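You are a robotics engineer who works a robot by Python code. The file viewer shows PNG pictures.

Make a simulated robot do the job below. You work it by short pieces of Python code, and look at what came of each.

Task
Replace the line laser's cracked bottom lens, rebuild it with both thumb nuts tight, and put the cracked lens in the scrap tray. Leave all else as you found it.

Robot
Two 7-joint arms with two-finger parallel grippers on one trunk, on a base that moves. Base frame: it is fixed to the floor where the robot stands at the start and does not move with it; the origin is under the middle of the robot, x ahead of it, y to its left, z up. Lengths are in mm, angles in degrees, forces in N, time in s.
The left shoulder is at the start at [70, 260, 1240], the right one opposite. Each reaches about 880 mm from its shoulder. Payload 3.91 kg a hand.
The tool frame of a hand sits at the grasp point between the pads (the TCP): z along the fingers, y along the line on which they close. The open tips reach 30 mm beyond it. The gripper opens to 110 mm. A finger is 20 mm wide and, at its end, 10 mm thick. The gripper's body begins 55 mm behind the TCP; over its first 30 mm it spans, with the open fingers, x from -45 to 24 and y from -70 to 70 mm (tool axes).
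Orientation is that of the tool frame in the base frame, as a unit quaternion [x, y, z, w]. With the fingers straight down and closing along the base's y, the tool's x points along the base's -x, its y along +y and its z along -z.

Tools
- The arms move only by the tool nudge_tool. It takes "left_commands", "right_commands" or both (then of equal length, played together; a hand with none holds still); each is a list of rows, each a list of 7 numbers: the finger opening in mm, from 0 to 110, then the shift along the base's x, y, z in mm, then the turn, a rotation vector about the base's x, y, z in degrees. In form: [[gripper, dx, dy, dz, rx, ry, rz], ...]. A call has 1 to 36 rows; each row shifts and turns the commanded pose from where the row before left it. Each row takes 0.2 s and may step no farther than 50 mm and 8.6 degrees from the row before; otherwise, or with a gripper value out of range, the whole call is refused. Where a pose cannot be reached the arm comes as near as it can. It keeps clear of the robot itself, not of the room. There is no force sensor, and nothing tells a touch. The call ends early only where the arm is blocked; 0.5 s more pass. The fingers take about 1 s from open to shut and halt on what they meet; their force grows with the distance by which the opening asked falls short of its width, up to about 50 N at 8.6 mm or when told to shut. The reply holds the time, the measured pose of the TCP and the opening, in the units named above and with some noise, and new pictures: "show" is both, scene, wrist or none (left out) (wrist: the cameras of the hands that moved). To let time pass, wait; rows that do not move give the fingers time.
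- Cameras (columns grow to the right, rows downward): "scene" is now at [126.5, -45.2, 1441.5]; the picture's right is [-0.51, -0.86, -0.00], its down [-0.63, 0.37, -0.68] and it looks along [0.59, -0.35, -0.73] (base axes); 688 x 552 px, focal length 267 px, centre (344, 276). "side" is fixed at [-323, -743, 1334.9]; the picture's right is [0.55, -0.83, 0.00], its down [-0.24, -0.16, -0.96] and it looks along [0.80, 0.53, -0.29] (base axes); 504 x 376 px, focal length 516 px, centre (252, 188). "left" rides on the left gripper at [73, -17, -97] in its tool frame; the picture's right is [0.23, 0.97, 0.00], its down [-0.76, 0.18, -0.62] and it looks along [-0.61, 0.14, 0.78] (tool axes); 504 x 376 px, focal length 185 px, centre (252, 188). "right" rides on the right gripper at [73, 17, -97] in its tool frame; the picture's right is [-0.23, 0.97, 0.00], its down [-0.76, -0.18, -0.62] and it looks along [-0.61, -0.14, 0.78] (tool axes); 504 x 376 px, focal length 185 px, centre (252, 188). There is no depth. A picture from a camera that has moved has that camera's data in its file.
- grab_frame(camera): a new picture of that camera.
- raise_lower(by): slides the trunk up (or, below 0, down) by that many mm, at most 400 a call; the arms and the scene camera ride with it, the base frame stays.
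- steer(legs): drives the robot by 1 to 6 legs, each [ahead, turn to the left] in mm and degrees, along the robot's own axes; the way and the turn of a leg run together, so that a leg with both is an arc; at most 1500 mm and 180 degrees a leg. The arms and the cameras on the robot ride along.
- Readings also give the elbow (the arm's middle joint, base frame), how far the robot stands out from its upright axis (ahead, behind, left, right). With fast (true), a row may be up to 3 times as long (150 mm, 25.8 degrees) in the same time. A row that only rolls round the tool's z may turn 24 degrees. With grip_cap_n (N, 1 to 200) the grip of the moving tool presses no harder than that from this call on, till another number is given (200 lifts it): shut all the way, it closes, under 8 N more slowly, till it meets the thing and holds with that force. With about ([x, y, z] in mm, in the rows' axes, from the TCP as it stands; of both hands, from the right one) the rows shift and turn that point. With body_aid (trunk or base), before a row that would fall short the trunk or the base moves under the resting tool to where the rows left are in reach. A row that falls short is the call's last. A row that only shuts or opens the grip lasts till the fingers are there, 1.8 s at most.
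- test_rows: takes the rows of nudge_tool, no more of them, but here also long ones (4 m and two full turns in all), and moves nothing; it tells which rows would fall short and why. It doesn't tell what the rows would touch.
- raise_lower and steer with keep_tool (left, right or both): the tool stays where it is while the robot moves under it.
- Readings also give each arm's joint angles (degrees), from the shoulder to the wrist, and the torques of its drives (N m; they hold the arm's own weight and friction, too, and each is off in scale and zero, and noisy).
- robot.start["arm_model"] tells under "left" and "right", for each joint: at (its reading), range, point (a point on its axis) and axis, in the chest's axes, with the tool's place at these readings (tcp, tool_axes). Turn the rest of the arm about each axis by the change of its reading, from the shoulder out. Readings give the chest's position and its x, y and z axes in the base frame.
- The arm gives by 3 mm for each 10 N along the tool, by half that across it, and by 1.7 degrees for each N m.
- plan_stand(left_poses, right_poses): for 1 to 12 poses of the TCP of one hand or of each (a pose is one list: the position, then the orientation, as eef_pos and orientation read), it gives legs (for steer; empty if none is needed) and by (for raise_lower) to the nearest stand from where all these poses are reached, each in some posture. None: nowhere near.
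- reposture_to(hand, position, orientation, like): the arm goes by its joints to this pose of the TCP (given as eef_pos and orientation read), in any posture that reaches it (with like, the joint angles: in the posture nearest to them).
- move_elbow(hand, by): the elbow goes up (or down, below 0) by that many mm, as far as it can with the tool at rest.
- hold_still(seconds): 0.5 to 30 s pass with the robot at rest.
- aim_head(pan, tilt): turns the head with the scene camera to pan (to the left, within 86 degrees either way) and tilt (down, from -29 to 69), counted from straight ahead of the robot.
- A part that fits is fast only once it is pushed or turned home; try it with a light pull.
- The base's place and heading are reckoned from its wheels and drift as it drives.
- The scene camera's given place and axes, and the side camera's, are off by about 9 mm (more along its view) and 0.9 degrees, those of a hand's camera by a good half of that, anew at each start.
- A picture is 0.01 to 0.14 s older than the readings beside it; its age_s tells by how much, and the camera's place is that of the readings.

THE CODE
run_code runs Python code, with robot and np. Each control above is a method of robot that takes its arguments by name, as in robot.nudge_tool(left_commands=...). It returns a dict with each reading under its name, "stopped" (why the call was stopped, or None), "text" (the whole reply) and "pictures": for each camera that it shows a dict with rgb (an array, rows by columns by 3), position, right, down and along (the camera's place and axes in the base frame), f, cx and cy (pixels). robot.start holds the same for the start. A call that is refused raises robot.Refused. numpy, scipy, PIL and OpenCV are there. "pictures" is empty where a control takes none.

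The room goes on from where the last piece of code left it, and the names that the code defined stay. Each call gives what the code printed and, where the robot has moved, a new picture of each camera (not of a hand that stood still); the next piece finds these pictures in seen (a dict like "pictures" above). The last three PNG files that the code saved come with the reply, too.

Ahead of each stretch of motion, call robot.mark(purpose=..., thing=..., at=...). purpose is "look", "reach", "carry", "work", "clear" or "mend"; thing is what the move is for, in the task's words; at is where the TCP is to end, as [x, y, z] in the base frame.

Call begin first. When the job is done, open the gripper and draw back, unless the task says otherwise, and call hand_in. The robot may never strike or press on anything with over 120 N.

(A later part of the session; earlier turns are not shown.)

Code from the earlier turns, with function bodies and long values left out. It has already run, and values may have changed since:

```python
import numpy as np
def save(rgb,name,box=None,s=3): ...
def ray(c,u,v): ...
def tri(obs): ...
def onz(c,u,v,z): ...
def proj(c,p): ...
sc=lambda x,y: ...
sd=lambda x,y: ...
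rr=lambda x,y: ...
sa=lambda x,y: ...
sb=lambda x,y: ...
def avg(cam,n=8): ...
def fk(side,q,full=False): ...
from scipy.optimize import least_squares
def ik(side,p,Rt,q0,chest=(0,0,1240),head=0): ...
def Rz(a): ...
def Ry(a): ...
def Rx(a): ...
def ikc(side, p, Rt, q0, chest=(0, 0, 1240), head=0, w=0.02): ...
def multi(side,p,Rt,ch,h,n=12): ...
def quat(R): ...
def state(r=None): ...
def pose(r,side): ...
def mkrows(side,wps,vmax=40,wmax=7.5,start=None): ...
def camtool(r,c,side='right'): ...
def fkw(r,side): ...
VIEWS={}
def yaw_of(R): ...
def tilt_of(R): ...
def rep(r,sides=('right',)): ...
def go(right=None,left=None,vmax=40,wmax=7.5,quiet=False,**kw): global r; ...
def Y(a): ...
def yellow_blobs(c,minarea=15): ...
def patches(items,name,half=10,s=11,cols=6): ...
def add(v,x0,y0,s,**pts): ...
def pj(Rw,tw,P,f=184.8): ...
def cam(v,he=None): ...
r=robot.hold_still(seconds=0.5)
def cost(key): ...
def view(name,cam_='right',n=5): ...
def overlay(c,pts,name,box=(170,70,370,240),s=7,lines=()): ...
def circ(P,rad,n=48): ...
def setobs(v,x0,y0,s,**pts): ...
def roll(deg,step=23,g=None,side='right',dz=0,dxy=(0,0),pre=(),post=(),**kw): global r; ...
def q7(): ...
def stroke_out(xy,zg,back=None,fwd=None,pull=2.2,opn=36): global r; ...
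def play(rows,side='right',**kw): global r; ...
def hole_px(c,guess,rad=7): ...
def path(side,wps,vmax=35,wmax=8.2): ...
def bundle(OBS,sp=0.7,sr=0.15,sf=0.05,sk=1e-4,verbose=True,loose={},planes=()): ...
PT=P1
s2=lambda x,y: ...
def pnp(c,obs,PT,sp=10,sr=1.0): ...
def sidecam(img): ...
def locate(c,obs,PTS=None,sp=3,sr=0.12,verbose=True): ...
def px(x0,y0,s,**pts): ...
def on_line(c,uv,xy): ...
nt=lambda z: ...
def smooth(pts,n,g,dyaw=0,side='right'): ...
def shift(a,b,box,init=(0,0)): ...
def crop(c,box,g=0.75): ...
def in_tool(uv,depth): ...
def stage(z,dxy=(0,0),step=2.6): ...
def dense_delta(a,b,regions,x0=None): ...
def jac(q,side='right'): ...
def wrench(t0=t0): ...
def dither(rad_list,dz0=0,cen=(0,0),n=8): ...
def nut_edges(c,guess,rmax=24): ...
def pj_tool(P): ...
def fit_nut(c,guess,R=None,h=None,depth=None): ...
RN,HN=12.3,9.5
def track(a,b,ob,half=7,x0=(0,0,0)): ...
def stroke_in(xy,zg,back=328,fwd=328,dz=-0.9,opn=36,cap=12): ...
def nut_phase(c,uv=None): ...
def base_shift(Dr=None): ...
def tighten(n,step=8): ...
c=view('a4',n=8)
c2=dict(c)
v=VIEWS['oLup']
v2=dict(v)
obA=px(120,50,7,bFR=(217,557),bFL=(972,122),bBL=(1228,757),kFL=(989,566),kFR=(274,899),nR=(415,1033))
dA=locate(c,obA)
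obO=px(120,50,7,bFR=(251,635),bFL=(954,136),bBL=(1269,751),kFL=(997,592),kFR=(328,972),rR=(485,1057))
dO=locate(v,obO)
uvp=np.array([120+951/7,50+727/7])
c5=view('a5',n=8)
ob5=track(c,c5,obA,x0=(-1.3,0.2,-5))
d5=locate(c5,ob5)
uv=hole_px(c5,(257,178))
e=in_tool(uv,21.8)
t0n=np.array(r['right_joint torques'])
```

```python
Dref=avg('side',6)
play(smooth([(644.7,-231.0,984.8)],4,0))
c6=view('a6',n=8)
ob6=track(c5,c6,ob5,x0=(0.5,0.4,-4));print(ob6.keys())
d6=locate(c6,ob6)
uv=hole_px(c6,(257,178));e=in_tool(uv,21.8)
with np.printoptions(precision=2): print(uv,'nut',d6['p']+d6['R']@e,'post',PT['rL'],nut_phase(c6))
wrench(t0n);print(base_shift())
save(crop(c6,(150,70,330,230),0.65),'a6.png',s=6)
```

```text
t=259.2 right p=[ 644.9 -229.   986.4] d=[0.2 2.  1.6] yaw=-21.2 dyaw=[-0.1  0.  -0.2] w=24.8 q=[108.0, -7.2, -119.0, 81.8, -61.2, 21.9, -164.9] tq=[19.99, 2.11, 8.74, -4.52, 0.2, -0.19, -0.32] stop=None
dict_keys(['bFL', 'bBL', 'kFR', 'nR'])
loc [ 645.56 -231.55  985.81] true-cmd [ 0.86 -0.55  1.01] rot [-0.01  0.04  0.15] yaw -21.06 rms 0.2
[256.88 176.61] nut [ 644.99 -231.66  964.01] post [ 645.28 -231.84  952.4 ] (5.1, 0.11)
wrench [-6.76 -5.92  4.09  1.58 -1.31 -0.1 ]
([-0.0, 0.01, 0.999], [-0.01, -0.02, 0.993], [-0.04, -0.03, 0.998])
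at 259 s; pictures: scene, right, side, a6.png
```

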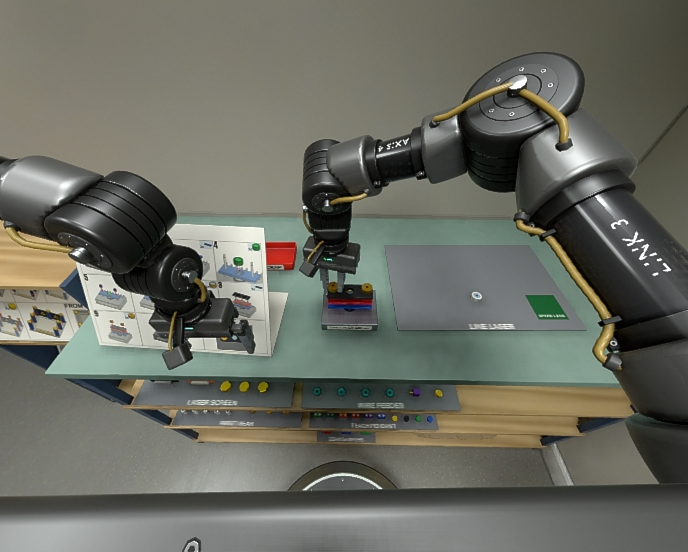

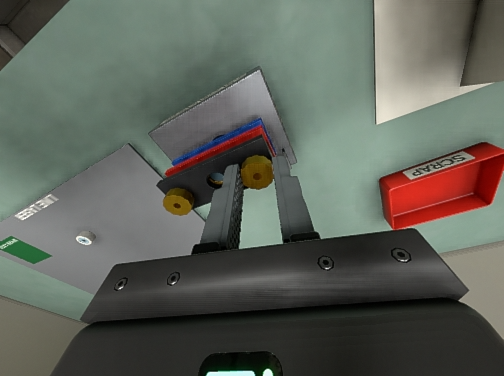

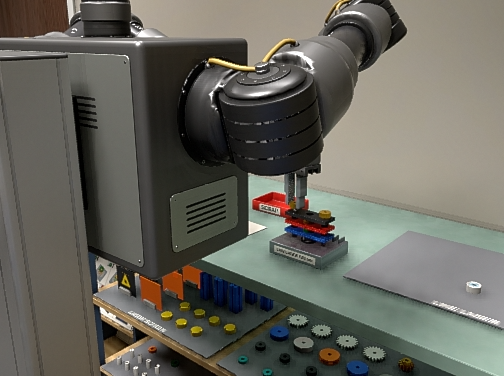

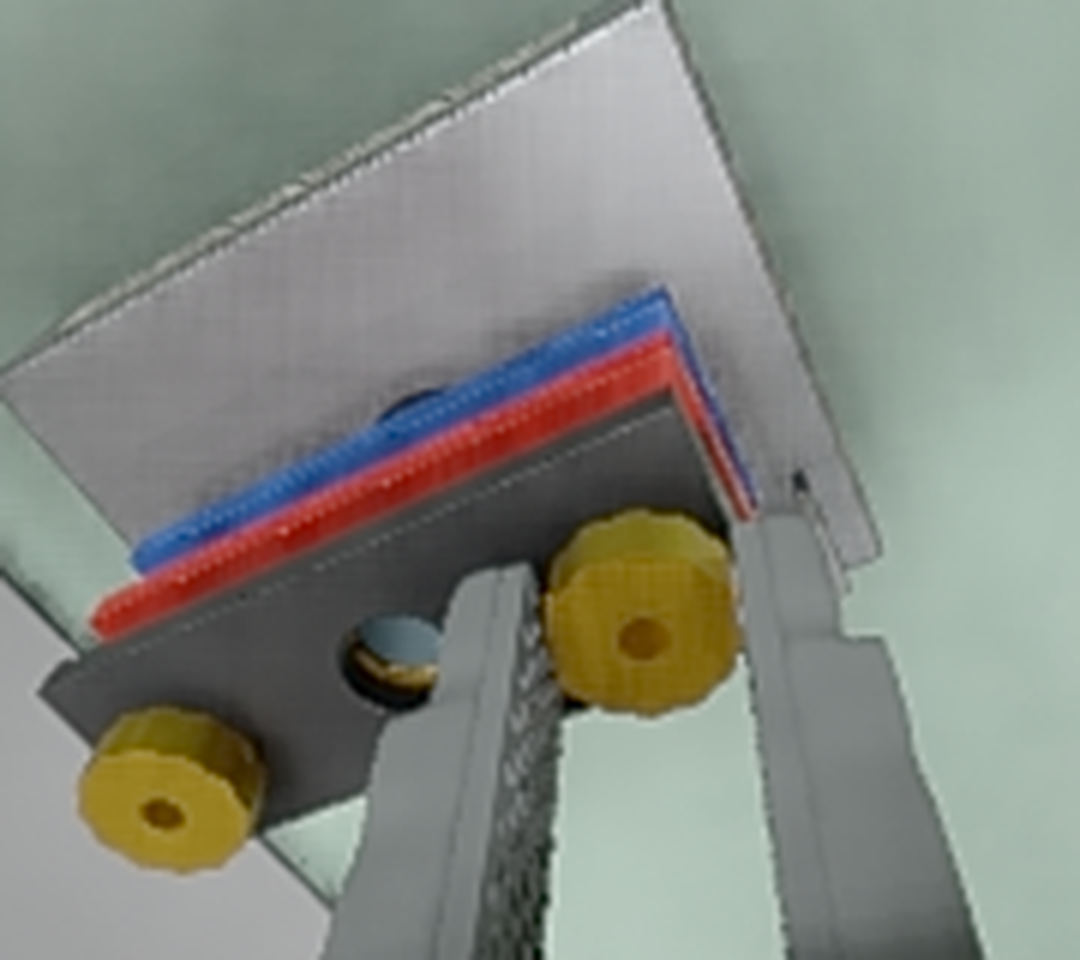

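```python
robot.mark(purpose='work',thing='left thumb nut',at=[644.7,-231.2,984.2])
roll(-332,dz=-0.6,dxy=(0,-0.2),step=20)
c7=view('a7',n=8);uv=hole_px(c7,(257,178))
print(uv,nut_phase(c7),base_shift());wrench(t0n)
c2=dict(c7);c2['rgb']=crop(c7,(0,0,504,376),0.65)
overlay(cam(c2),{k:PT[k] for k in ['bFR','bFL','bBR','bBL','kFR','kFL','kBR','kBL','nR','rL','mFL']},'a7.png',box=(120,40,320,210),s=7)
```

```text
t=263.3 right p=[ 644.7 -230.   984.4] d=[0.  1.2 0.2] yaw=6.9 dyaw=[-0.1  0.1 -0.1] w=24.5 q=[102.2, -5.2, -108.8, 78.9, -72.8, 15.7, 161.6] tq=[20.92, 2.98, 9.39, -3.25, -0.28, -0.1, -0.26] stop=None
[257.4 177.1] (3.1, 0.09) ([-0.01, -0.03, 0.995], [0.04, 0.08, 0.985], [-0.01, -0.06, 0.998])
wrench [ 2.36 -0.73  0.03  0.51  0.3  -0.04]
at 263 s; pictures: scene, right, side, a7.png
```

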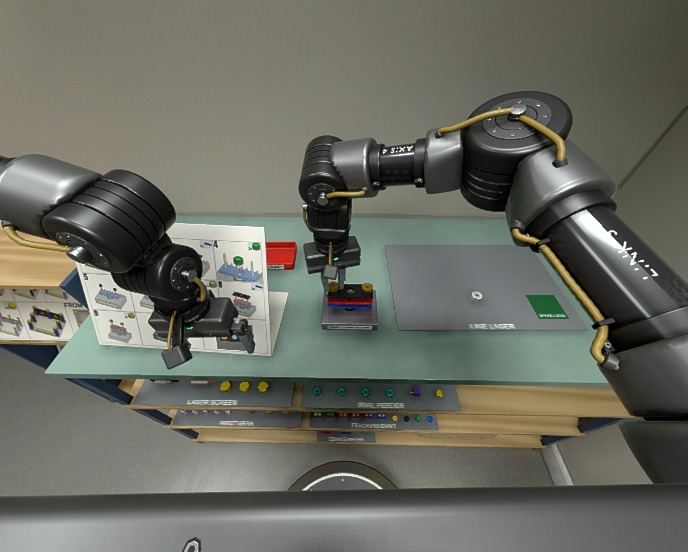

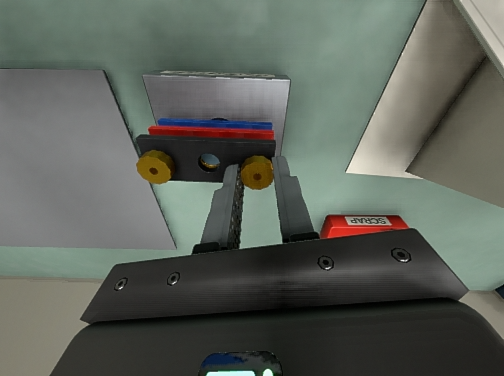

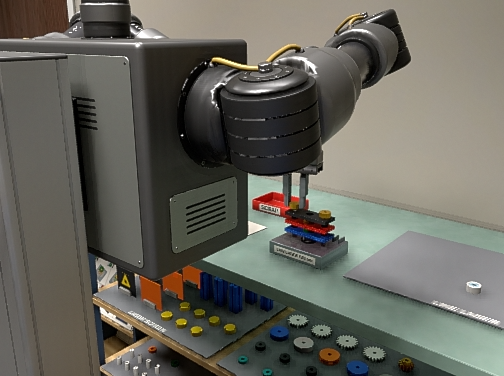

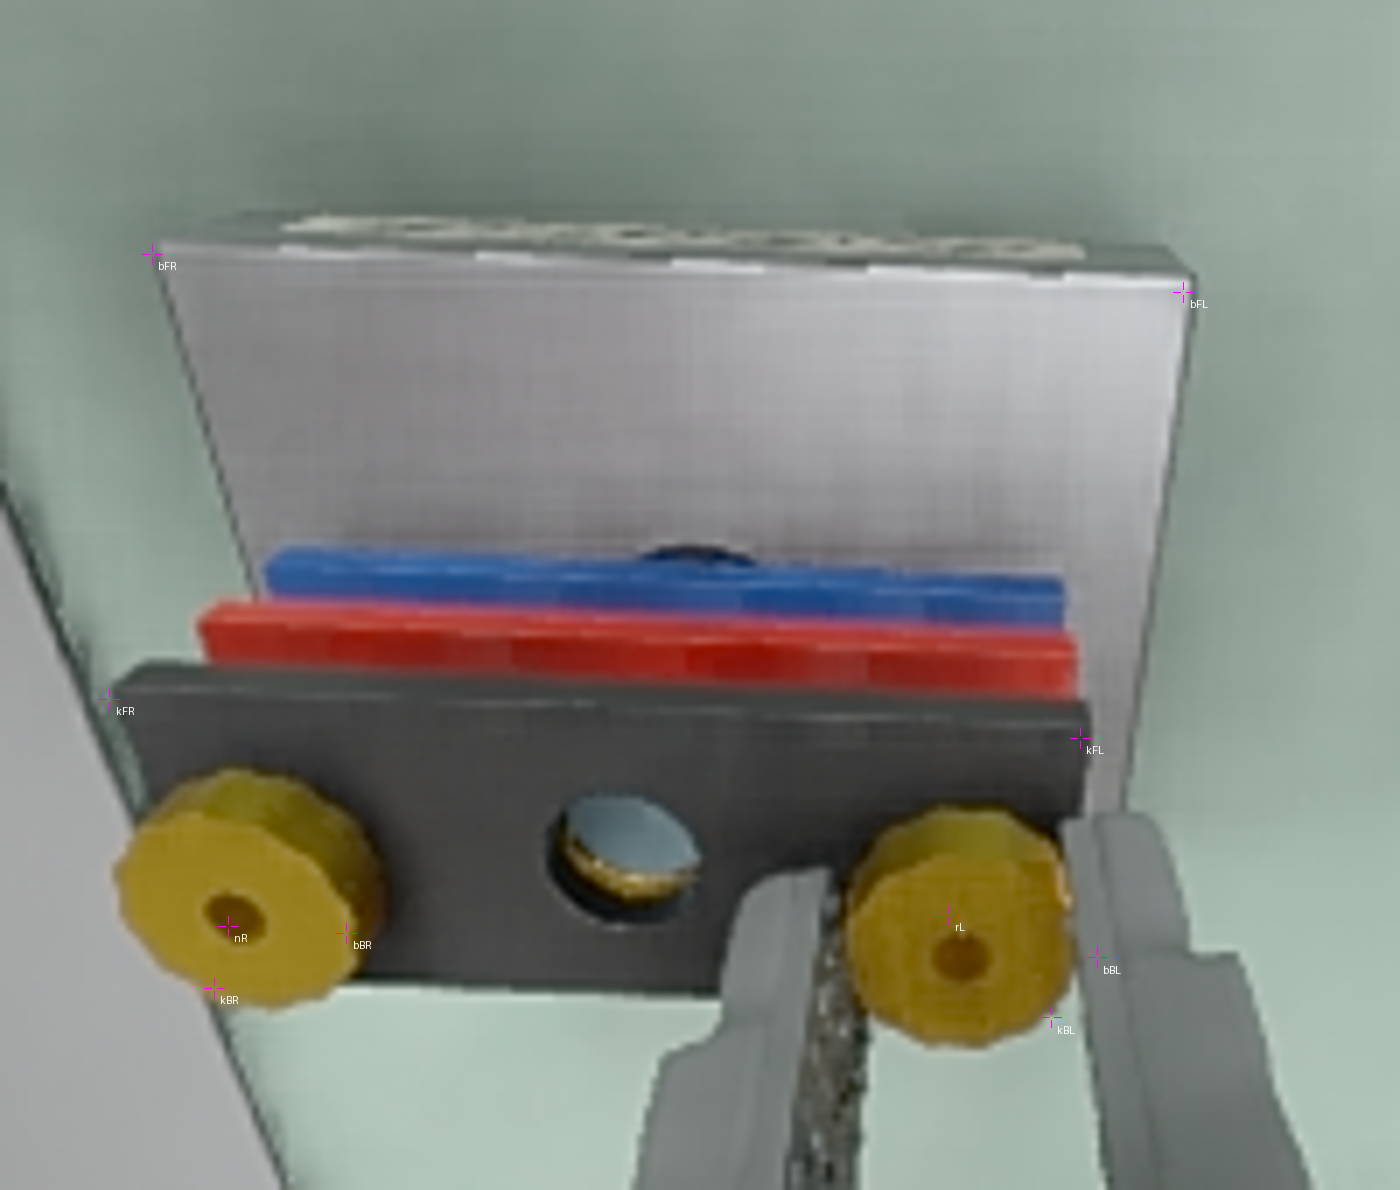

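```python
ob7=px(120,40,7,bFR=(153,243),bFL=(1194,279),kFL=(1090,723),kFR=(113,688),nR=(235,916))
d7=locate(c7,ob7);e=in_tool(hole_px(c7,(257,178)),21.8);print('nut',d7['p']+d7['R']@e)
t1n=np.array(r['right_joint torques'])
play([[0,0,0,1.7,0,0,0],[0,0,0,1.7,0,0,0]])
c8=view('a8',n=8);ob8=track(c7,c8,ob7);d8=locate(c8,ob8);uv=hole_px(c8,(257,178));print(uv,'nut',d8['p']+d8['R']@in_tool(uv,21.8))
wrench(t1n);print(base_shift())
```

```text
loc [ 645.99 -231.57  984.32] true-cmd [ 1.29 -0.37  0.12] rot [ 0.03 -0.01 -0.15] yaw 6.73 rms 0.17
nut [ 646.  -231.6  962.5]
t=264.0 right p=[ 644.7 -230.   984.4] d=[ 0.   1.2 -3.2] yaw=6.9 dyaw=[-0.1  0.1 -0.1] w=24.5 q=[102.2, -5.3, -108.6, 79.1, -73.0, 15.7, 161.7] tq=[25.0, 2.58, 12.59, -3.17, -0.1, -0.1, -0.26] stop=None
loc [ 645.89 -231.57  984.51] true-cmd [ 1.19 -0.37 -3.09] rot [ 0.03 -0.   -0.04] yaw 6.84 rms 0.17
[257.4 177.2] nut [ 646.  -231.6  962.7]
wrench [  4.61  -0.28 -10.22  -0.2    0.92  -0.  ]
([-0.01, -0.01, 0.995], [0.05, 0.09, 0.985], [-0.01, -0.03, 0.998])
at 264 s; pictures: scene, side
```

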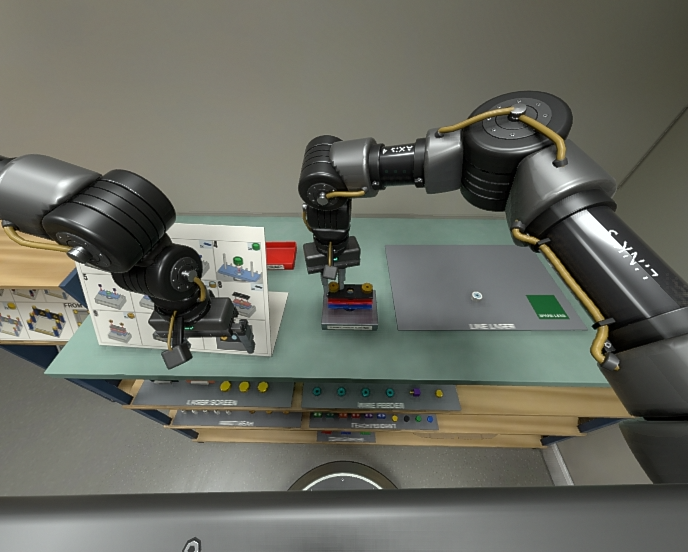

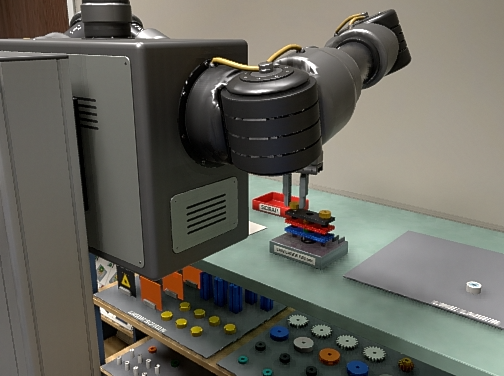

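```python
xyL=(645.0,-231.4)
robot.mark(purpose='work',thing='left thumb nut',at=[645.0,-231.4,981.5])
for i,zg in enumerate([984.3,983.4,982.4]):
    stroke_in(xyL,zg)
    ci=view('iL%d'%i,n=6);ob=track(c7,ci,ob7);di=locate(ci,ob);uv=hole_px(ci,(257,178));b=base_shift()
    print('   ',uv,'nut',di['p']+di['R']@in_tool(uv,21.5),'phase',nut_phase(ci),'base',b)
    if r['stopped'] or max(abs(x[0]) for x in b if x)>0.3 or r['right_joint torques'][6]>-0.1: print('halt');break
```

```text
t=272.3 right p=[ 644.8 -229.6  982.2] d=[-0.2  1.8 -1.2] yaw=6.3 dyaw=[-0.3 -0.2 -0.7] w=24.7 q=[101.0, -5.2, -107.8, 78.7, -73.9, 14.1, 161.7] tq=[22.63, 0.99, 10.63, -1.94, -0.14, 0.3, -0.22] stop=None
loc [ 645.7  -231.56  982.99] true-cmd [ 0.7  -0.16 -0.41] rot [-0.03  0.03  0.17] yaw 6.48 rms 0.29
    [257.4 177.7] nut [ 646.2 -231.7  961.5] phase (-0.3, 0.11) base ([-0.02, -0.03, 0.994], [0.05, 0.09, 0.985], [-0.0, -0.04, 0.998])
t=280.6 right p=[ 644.4 -230.   982.2] d=[-0.6  1.4 -0.3] yaw=6.7 dyaw=[-0.   0.  -0.3] w=24.7 q=[102.5, -5.3, -109.9, 79.4, -71.4, 16.0, 162.4] tq=[21.58, 3.89, 9.59, -3.36, -0.19, -0.42, -0.26] stop=None
loc [ 645.19 -231.69  982.43] true-cmd [ 0.19 -0.29 -0.07] rot [-0.03  0.03  0.12] yaw 6.77 rms 0.28
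    [257.6 178.1] nut [ 645.9 -231.6  960.9] phase (-2.7, 0.1) base ([-0.0, -0.01, 0.99], [0.05, 0.06, 0.985], [-0.02, -0.03, 0.998])
t=288.9 right p=[ 644.2 -229.9  981.9] d=[-0.8  1.5  0.4] yaw=6.3 dyaw=[-0.1 -0.  -0.7] w=24.7 q=[101.5, -5.4, -109.1, 78.7, -72.4, 15.2, 162.0] tq=[19.47, 0.97, 9.45, -2.17, -0.16, 0.34, -0.24] stop=None
loc [ 646.07 -231.58  981.91] true-cmd [ 1.07 -0.18  0.41] rot [ 0.    0.04 -0.05] yaw 6.26 rms 0.24
    [257.3 176.7] nut [ 645.5 -231.6  960.4] phase (-3.7, 0.09) base ([-0.01, -0.03, 0.994], [0.05, 0.08, 0.987], [-0.06, -0.03, 0.998])
at 289 s; pictures: scene, right, side
```

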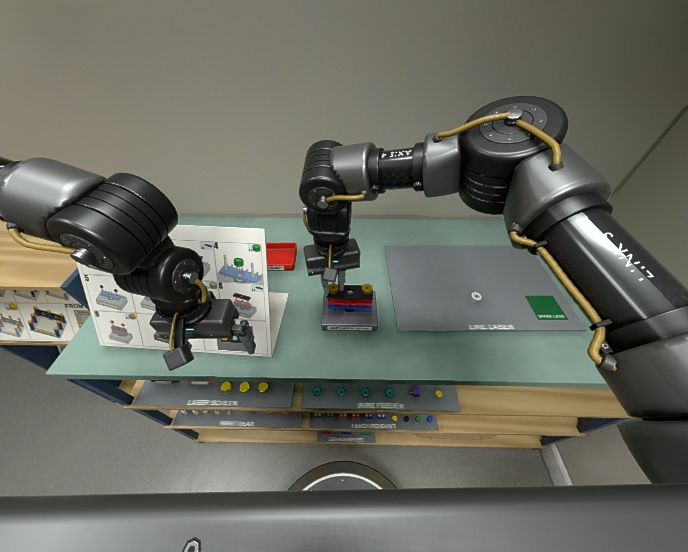

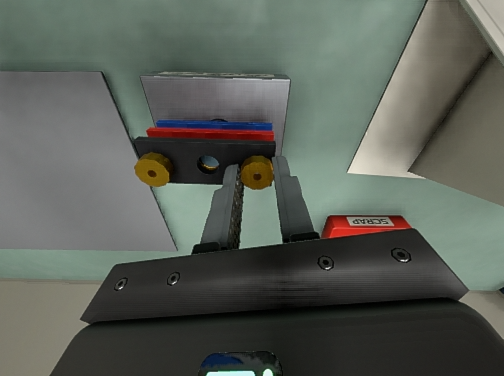

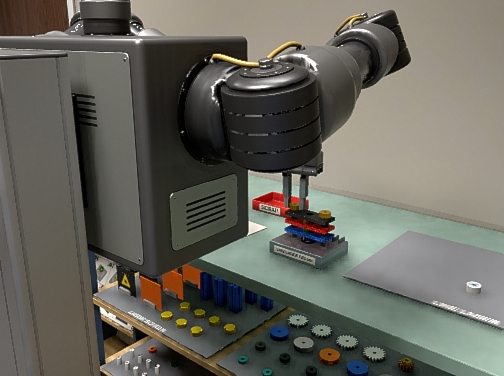

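```python
for k in ['u3','u5','u6','iR0','iR1','iR2','f0','f1','g0','g1','g2','g3','a6','a7','iL0','iL1','iL2']:
    v=VIEWS[k];print(k,v['pc'],'yaw',round(yaw_of(v['R']),1),'cmd',round(yaw_of(v['Rc']),1),'w',v['w'],'phase',nut_phase(v),'theta',round((yaw_of(v['R'])-nut_phase(v)[0])%30,1))
for k in ['v7','v8','v9','v10','w1','w2','w3']:
    v=VIEWS[k];print(k,v['pc'],round(yaw_of(v['R']),1),v['w'])
```

```text
u3 [ 634.  -309.5  995. ] yaw -19.8 cmd -20.0 w 25.0 phase (9.5, 0.15) theta 0.7
u5 [ 633.1 -310.   984.8] yaw -19.8 cmd -20.0 w 25.0 phase (7.7, 0.14) theta 2.5
u6 [ 633.6 -309.7  984.5] yaw 7.8 cmd 8.0 w 24.6 phase (2.6, 0.18) theta 5.2
iR0 [ 633.8 -309.8  983.4] yaw 7.8 cmd 8.0 w 24.7 phase (-0.1, 0.16) theta 7.9
iR1 [ 633.8 -309.8  982.5] yaw 7.5 cmd 8.0 w 24.7 phase (-0.6, 0.12) theta 8.1
iR2 [ 633.8 -309.8  981.5] yaw 7.9 cmd 8.0 w 24.7 phase (-1.6, 0.12) theta 9.5
f0 [ 633.8 -309.8  981.1] yaw -115.8 cmd -116.0 w 24.7 phase (-4.1, 0.13) theta 8.3
f1 [ 633.8 -309.8  981.1] yaw 103.0 cmd 103.0 w 25.1 phase (-3.3, 0.12) theta 16.3
g0 [ 633.8 -309.8  981.1] yaw 103.0 cmd 103.0 w 24.5 phase (-2.2, 0.13) theta 15.2
g1 [ 633.8 -309.8  981.1] yaw 55.3 cmd 55.0 w 24.8 phase (-5.8, 0.11) theta 1.1
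g2 [ 633.8 -309.8  981.1] yaw 55.2 cmd 55.0 w 24.1 phase (-5.4, 0.08) theta 0.6
g3 [ 633.8 -309.8  981.1] yaw 25.4 cmd 25.0 w 24.4 phase (2.7, 0.13) theta 22.7
a6 [ 644.7 -231.   984.8] yaw -21.2 cmd -21.0 w 24.8 phase (5.1, 0.11) theta 3.7
a7 [ 644.7 -231.2  984.2] yaw 6.9 cmd 7.0 w 24.5 phase (3.1, 0.09) theta 3.8
iL0 [ 645.  -231.4  983.4] yaw 6.3 cmd 7.0 w 24.7 phase (-0.3, 0.11) theta 6.6
iL1 [ 645.  -231.4  982.5] yaw 6.7 cmd 7.0 w 24.7 phase (-2.7, 0.1) theta 9.4
iL2 [ 645.  -231.4  981.5] yaw 6.3 cmd 7.0 w 24.7 phase (-3.7, 0.09) theta 10.0
v7 [ 633.3 -309.6  981.3] 173.1 24.5
v8 [ 633.3 -309.6  983.8] -20.7 24.5
v9 [ 633.9 -309.5  983.8] -20.7 24.5
v10 [ 633.9 -309.5  985.3] -21.1 24.5
w1 [ 645. -232. 1004.] 12.1 40.4
w2 [ 645.8 -231.9  981.3] 4.1 37.7
w3 [ 645.4 -231.3  981.1] 27.8 24.9
at 289 s; pictures: none, as the robot has not moved
```

```python
stroke_in(xyL,981.4,back=270,fwd=140,dz=-0.3)
c=view('h0',n=6);uv=hole_px(c,(257,178));ph=nut_phase(c)
print(uv,'phase',ph,'theta',round((yaw_of(c['R'])-ph[0])%30,1),'base',base_shift())
```

```text
t=295.3 right p=[ 644.2 -229.2  981.5] d=[-0.8  2.2  0.4] yaw=136.8 dyaw=[ 0.3  0.2 -0.2] w=24.7 q=[103.5, -5.5, -111.8, 80.0, -69.1, 17.3, 33.2] tq=[21.51, 1.7, 9.34, -3.93, -0.08, -0.18, -0.26] stop=None
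[257.4 176.6] phase (-2.2, 0.11) theta 19.0 base ([-0.0, -0.01, 0.994], [0.05, 0.04, 0.983], [-0.04, -0.03, 0.997])
at 295 s; pictures: scene, right, side
```

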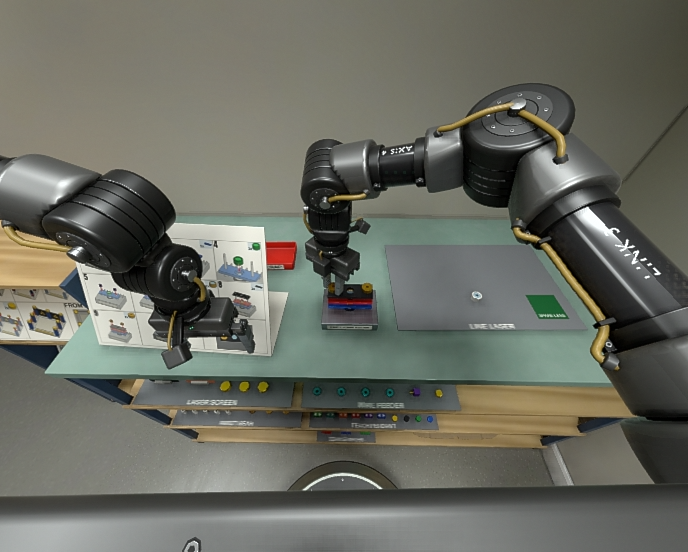

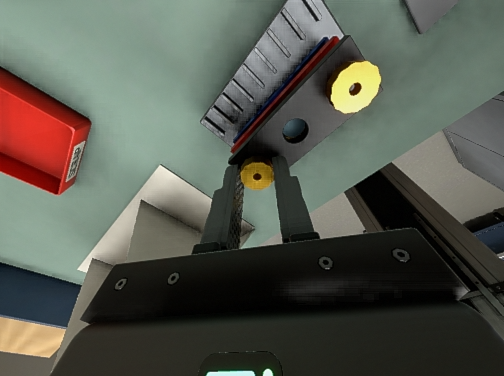

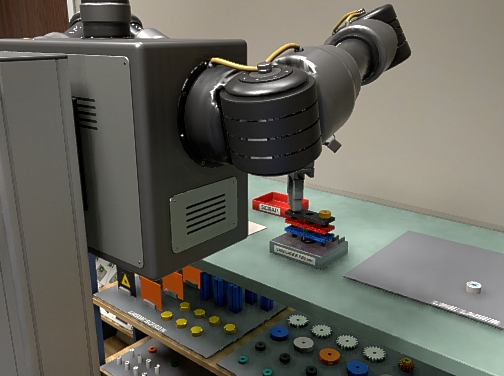

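```python
def chk(name):
    c=view(name,n=6);uv=hole_px(c,(257,178));ph=nut_phase(c);b=base_shift()
    print('    ',uv,'phase',ph,'theta',round((yaw_of(c['R'])-ph[0])%30,1),'tq7',r['right_joint torques'][6],'w',r['right_gripper_width'],'base',b)
    return ph[0],b
for k in range(2):
    roll(-36,step=18,grip_cap_n=20)
    ph,b=chk('h%d'%(k+1))
    if r['right_joint torques'][6]>-0.17 or abs(ph+2.2)>3: print('resistance');break
```

```text
t=296.3 right p=[ 644.1 -230.6  982.4] d=[-0.9  0.8  1.3] yaw=101.0 dyaw=[-0.   0.2  0. ] w=24.6 q=[103.9, -5.9, -112.7, 79.8, -68.6, 17.8, 69.1] tq=[21.52, 2.07, 10.01, -3.45, -0.06, -0.31, -0.16] stop=None
     [257.6 178.3] phase (-1.5, 0.15) theta 12.5 tq7 -0.16 w 24.6 base ([-0.02, -0.03, 0.995], [0.04, 0.04, 0.988], [-0.04, -0.02, 0.997])
resistance
at 296 s; pictures: scene, right, side
```

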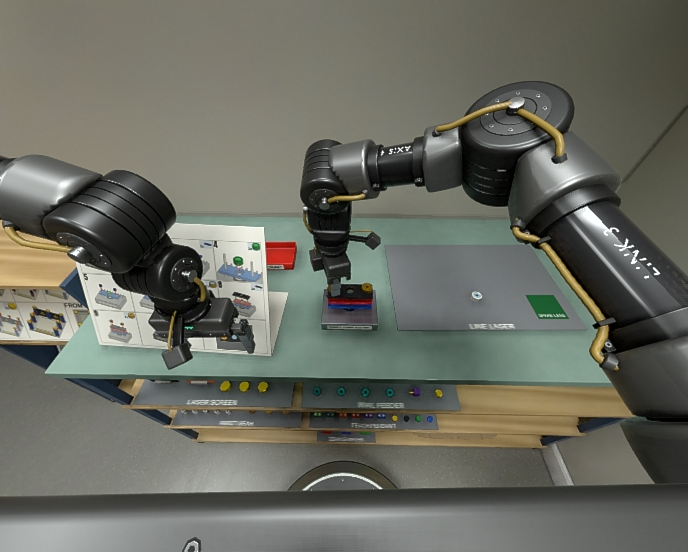

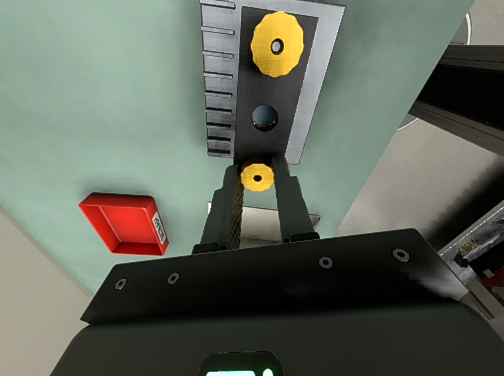

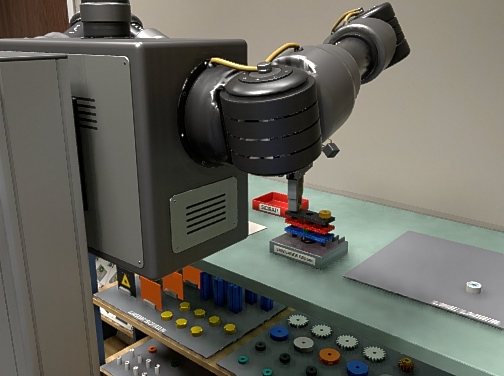

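```python
LOG=[]
for k in range(3):
    roll(-10,grip_cap_n=50)
    ph,b=chk('k%d'%k);LOG.append((yaw_of(VIEWS['k%d'%k]['R']),ph,r['right_joint torques'][6]))
    if max(abs(x[0]) for x in b if x)>0.3 or r['right_joint torques'][6]>0.3: print('halt');break
print(LOG)
```

```text
t=296.9 right p=[ 644.  -230.5  982.4] d=[-1.   0.9  1.3] yaw=91.5 dyaw=[-0.1  0.1  0.5] w=24.1 q=[102.9, -5.7, -110.9, 79.3, -70.6, 16.8, 77.9] tq=[22.81, 1.35, 11.46, -4.67, 0.32, -0.21, 0.11] stop=None
     [257.6 178.3] phase (-0.2, 0.13) theta 1.7 tq7 0.11 w 24.1 base ([-0.02, -0.03, 0.991], [0.06, 0.02, 0.984], [-0.06, -0.01, 0.997])
t=297.6 right p=[ 644.7 -229.6  982.7] d=[-0.3  1.8  1.6] yaw=81.6 dyaw=[-0.2  0.3  0.6] w=24.2 q=[103.8, -6.0, -112.6, 79.6, -68.8, 17.9, 88.5] tq=[22.97, 3.04, 11.66, -4.08, 0.3, -0.1, 0.21] stop=None
     [257.4 177.6] phase (-2.8, 0.11) theta 24.4 tq7 0.21 w 24.2 base ([-0.01, -0.03, 0.995], [0.0, 0.05, 0.989], [-0.06, -0.02, 0.997])
t=298.3 right p=[ 644.9 -229.1  982.7] d=[-0.1  2.3  1.6] yaw=71.6 dyaw=[-0.2  0.1  0.6] w=24.6 q=[102.7, -5.7, -110.8, 79.0, -70.8, 16.7, 97.6] tq=[21.44, 2.18, 10.29, -4.3, -0.15, -0.16, 0.27] stop=None
     [257.3 177.2] phase (-7.1, 0.09) theta 18.7 tq7 0.27 w 24.6 base ([-0.0, -0.0, 0.992], [0.01, 0.04, 0.988], [-0.01, -0.05, 0.998])
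[(np.float64(91.45871121497659), -0.2, 0.11), (np.float64(81.5636447553083), -2.8, 0.21), (np.float64(71.60830262041705), -7.1, 0.27)]
at 298 s; pictures: scene, right, side
```

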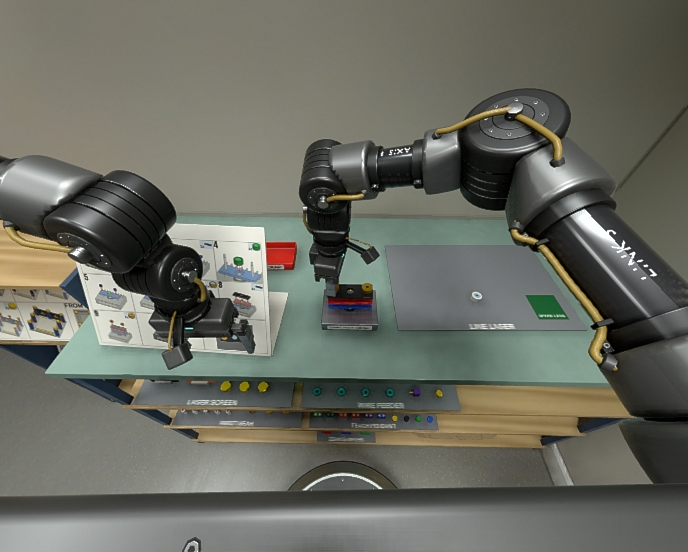

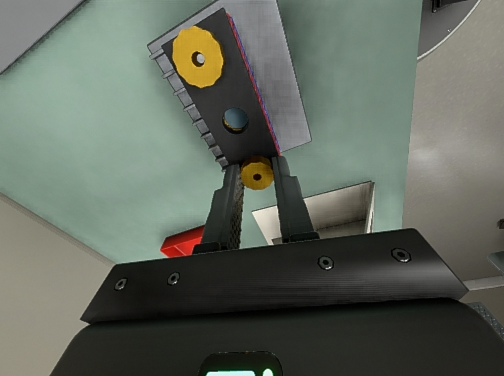

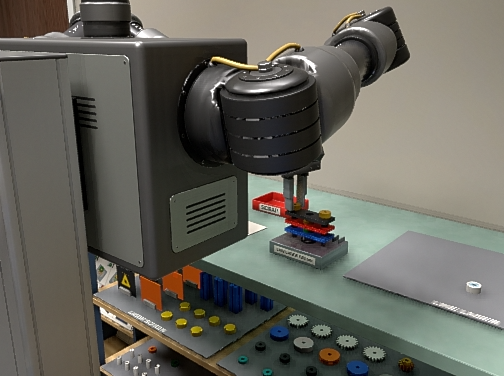

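```python
roll(-12,grip_cap_n=50)
ph,b=chk('k3')
save(crop(VIEWS['k3'],(130,0,330,220),0.65),'k3.png',s=5)
S=avg('side',8);save(S['rgb'],'side_z.png',box=(250,180,370,280),s=10)
```

```text
t=298.9 right p=[ 644.8 -229.4  981.4] d=[-0.2  2.   0.3] yaw=59.1 dyaw=[-0.1  0.2  0.1] w=24.7 q=[103.5, -6.0, -112.5, 79.6, -68.8, 17.5, 110.9] tq=[21.66, 2.4, 9.75, -3.08, -0.21, -0.16, -0.1] stop=None
     [257.4 176.8] phase (11.1, 0.1) theta 18.0 tq7 -0.1 w 24.7 base ([-0.02, -0.02, 0.99], [-0.02, 0.01, 0.989], [-0.05, -0.02, 0.998])
at 299 s; pictures: scene, right, side, k3.png, side_z.png
```

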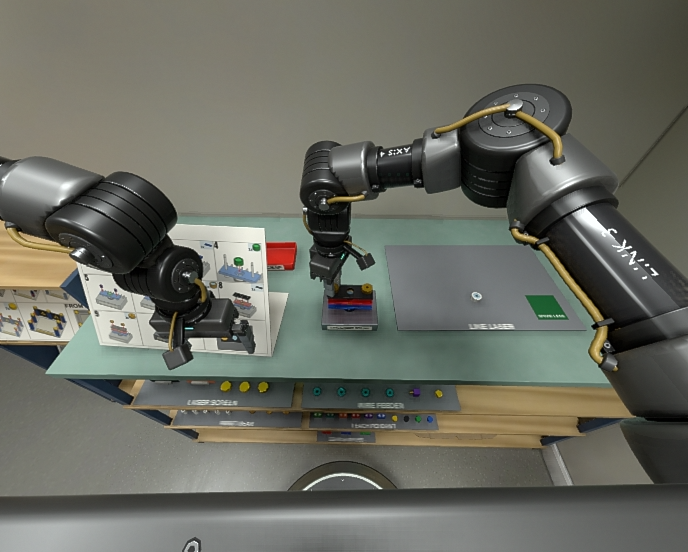

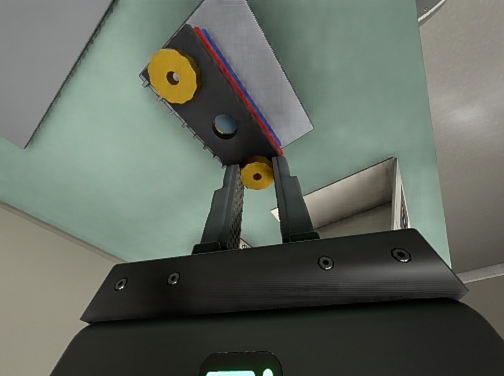

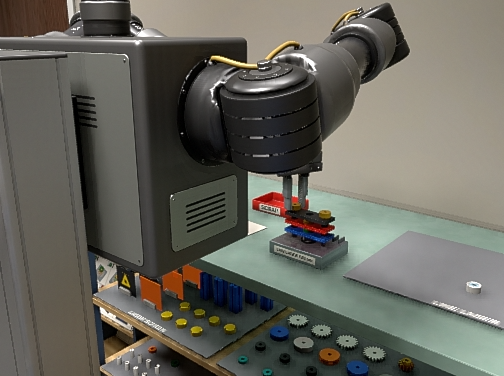

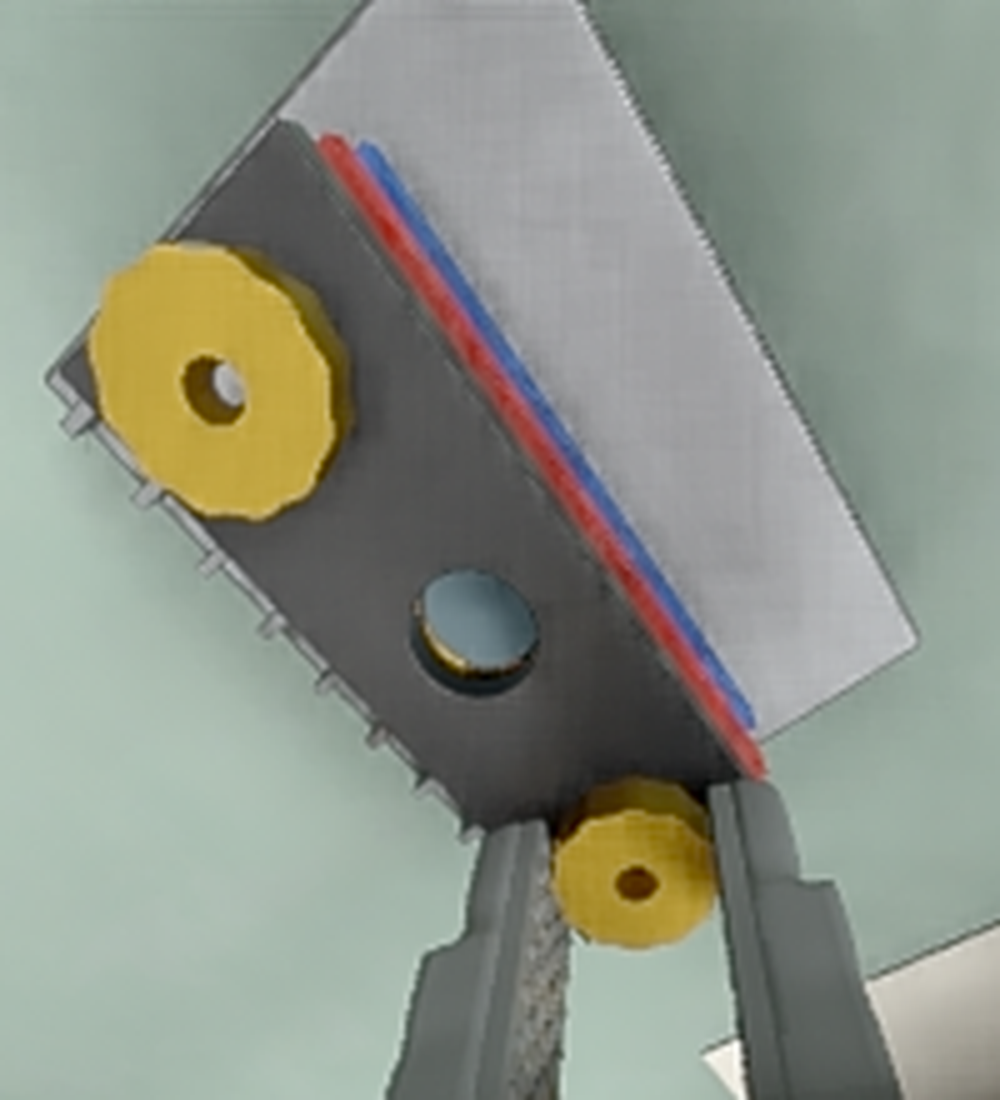

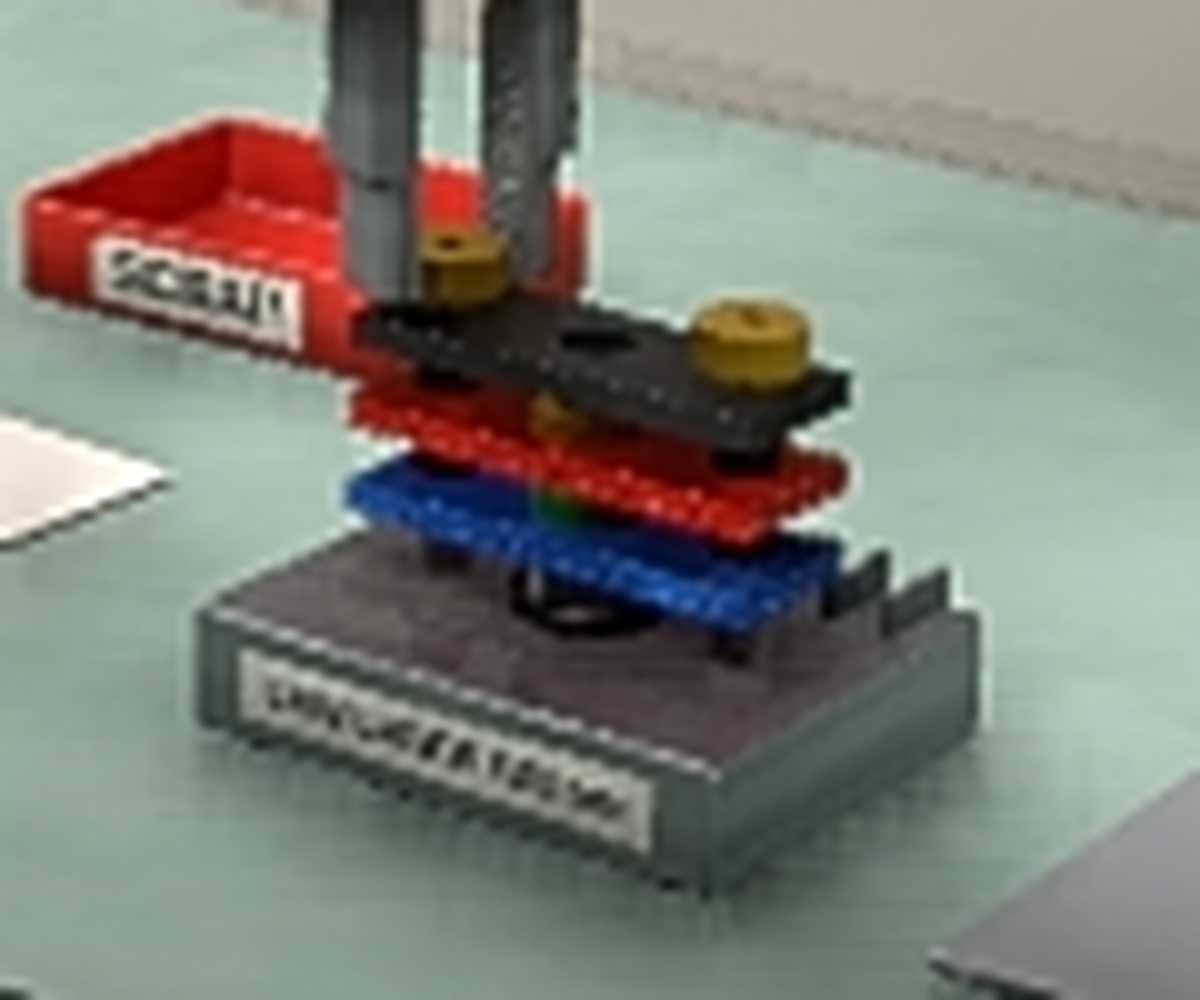

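```python
v=VIEWS['w2'];print('orig',nut_phase(v),round((yaw_of(v['R'])-nut_phase(v)[0])%30,1))
save(crop(VIEWS['a4'],(360,110,504,240),0.7),'t1.png',s=7)
save(crop(VIEWS['h1'],(60,170,204,280),0.7),'t2.png',s=7)
save(crop(VIEWS['l5'],(150,100,350,260),0.7),'t3.png',s=5)
print(VIEWS['l5']['pc'],VIEWS['l5']['p'],yaw_of(VIEWS['l5']['R']),VIEWS['l5']['w'])
```

```text
orig (-0.9, 0.08) 5.0
[ 640.  -620.   894.5] [ 639.9 -619.9  895.1] -158.21161276025418 24.7
at 299 s; pictures: t1.png, t2.png, t3.png
```

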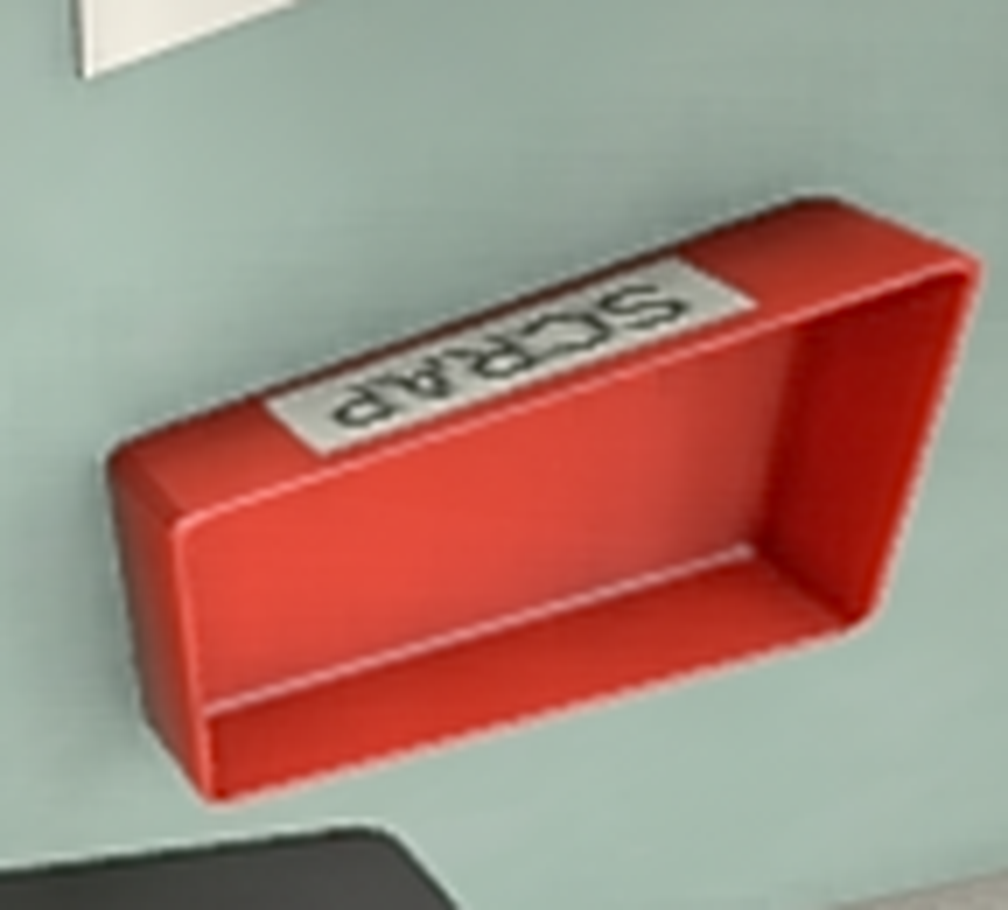

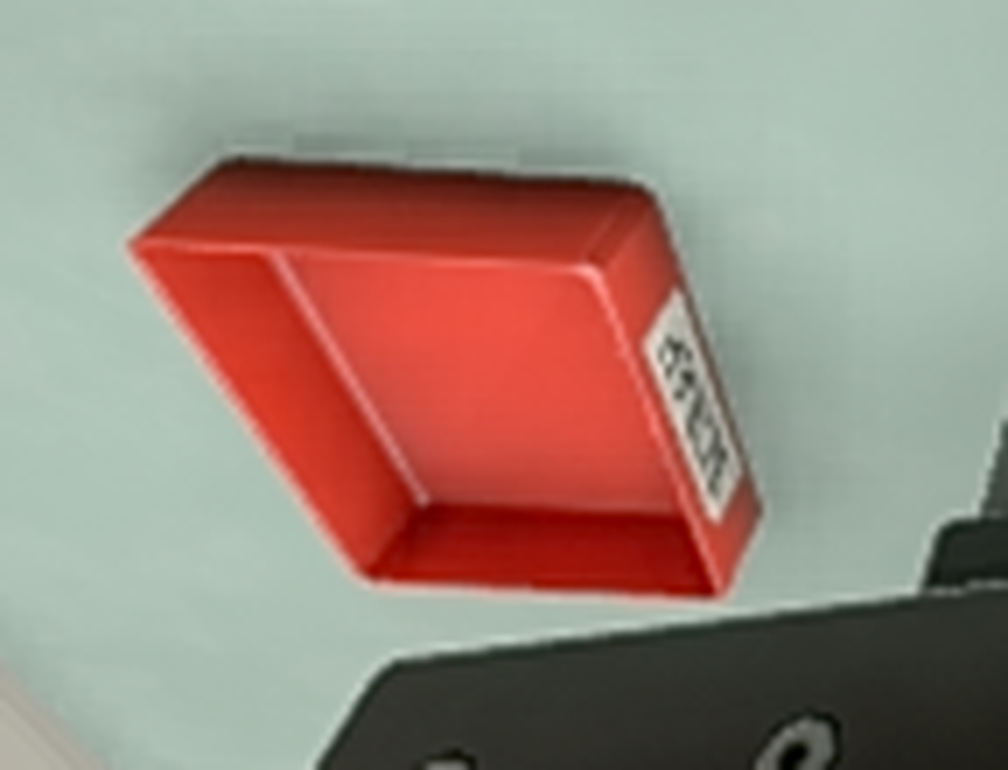

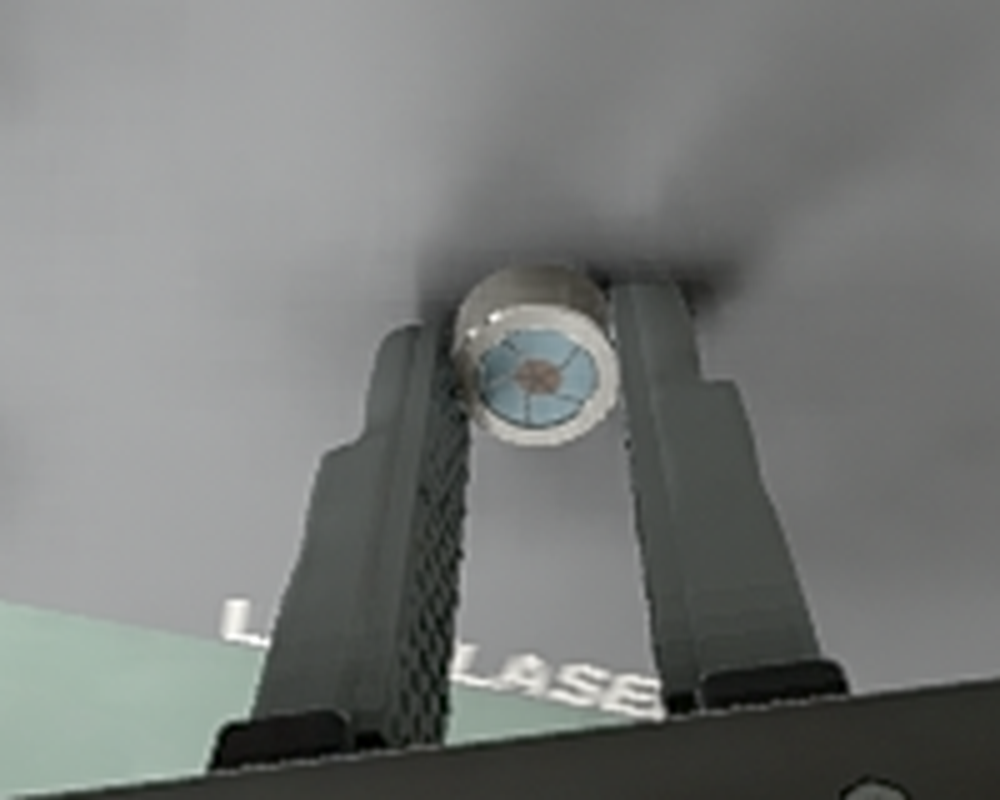

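```python
A=px(360,110,7,FR=(178,522),FL=(983,258),BL=(868,622),BR=(210,803),fBL=(755,548))
B=px(60,170,7,FR=(595,268),FL=(724,600),BL=(365,583),BR=(128,243),fBL=(428,505))
ca,cb=cam(dA),cam(VIEWS['h1'])
def tri2(obs):
    def f(P): return np.concatenate([proj(c_,P)-uv for c_,uv in obs])
    s=least_squares(f,np.array([850.,-60,880]));return s.x,np.sqrt(np.mean(s.fun**2))
for k in A:
    print(k,tri2([(ca,A[k]),(cb,B[k])]),onz(ca,*A[k],885),onz(cb,*B[k],885))
print('bottom',onz(ca,360+103/7,110+450/7,853),onz(ca,360+826/7,110+190/7,853),onz(cb,60+648/7,170+182/7,853),onz(cb,60+228/7,170+155/7,853),onz(cb,60+766/7,170+512/7,853))
print(r['text'])
```

```text
FR (array([ 808.8, -126.6,  881.3]), np.float64(0.455032495291438)) [ 803.5 -128.   885. ] [ 806.6 -129.2  885. ]
FL (array([822.3,  -5.1, 881.5]), np.float64(0.4578487966523984)) [817.3  -8.5 885. ] [820.6  -8.7 885. ]
BL (array([915.9, -14.2, 880.5]), np.float64(0.8413977163368135)) [906.  -18.6 885. ] [912.7 -17.7 885. ]
BR (array([ 902.5, -136.7,  881.5]), np.float64(0.7750906292381323)) [ 893.8 -137.8  885. ] [ 899.7 -138.3  885. ]
fBL (array([909.8, -17.7, 859.2]), np.float64(0.6481358777099221)) [870.7 -37.6 885. ] [879.8 -50.6 885. ]
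bottom [ 809.5 -127.6  853. ] [821.8  -4.8 853. ] [ 811.5 -125.1  853. ] [ 903.5 -135.2  853. ] [823.5  -1.9 853. ]
t: 298.9
left_eef_pos: [500.7, -3.1, 1010.7]
left_orientation: [0.052, 0.999, 0.0, 0.0]
left_gripper_width: 110.0
left_joint angles: [114.1, 33.6, -115.0, 142.6, -67.6, 3.7, -164.7]
left_joint torques: [15.23, -2.98, 5.88, -0.78, 0.01, -0.01, 0.11]
left_elbow: [541.2, 214.5, 1364.1]
right_eef_pos: [644.8, -229.4, 981.4]
right_orientation: [-0.493, 0.87, 0.0, -0.002]
right_gripper_width: 24.7
right_joint angles: [103.5, -6.0, -112.5, 79.6, -68.8, 17.5, 110.9]
right_joint torques: [21.66, 2.4, 9.75, -3.08, -0.21, -0.16, -0.1]
right_elbow: [530.7, -431.0, 1316.3]
right joints allow a turn about the tool's z of: [60.0, -300.0]
trunk travel left (down, up): [-750.0, 190.0]
robot x, y, heading: [114.6, -193.9, -6.1]
stands out: [589.0, 284.0, 522.0, 323.0]
chest position: [117.9, -191.7, 1241.3]
chest axes: [[0.9944, -0.106, -0.0001], [0.106, 0.9944, -0.0002], [0.0001, 0.0002, 1.0]]
head pan, tilt: [0.0, 48.0]
at 299 s; pictures: none, as the robot has not moved
```

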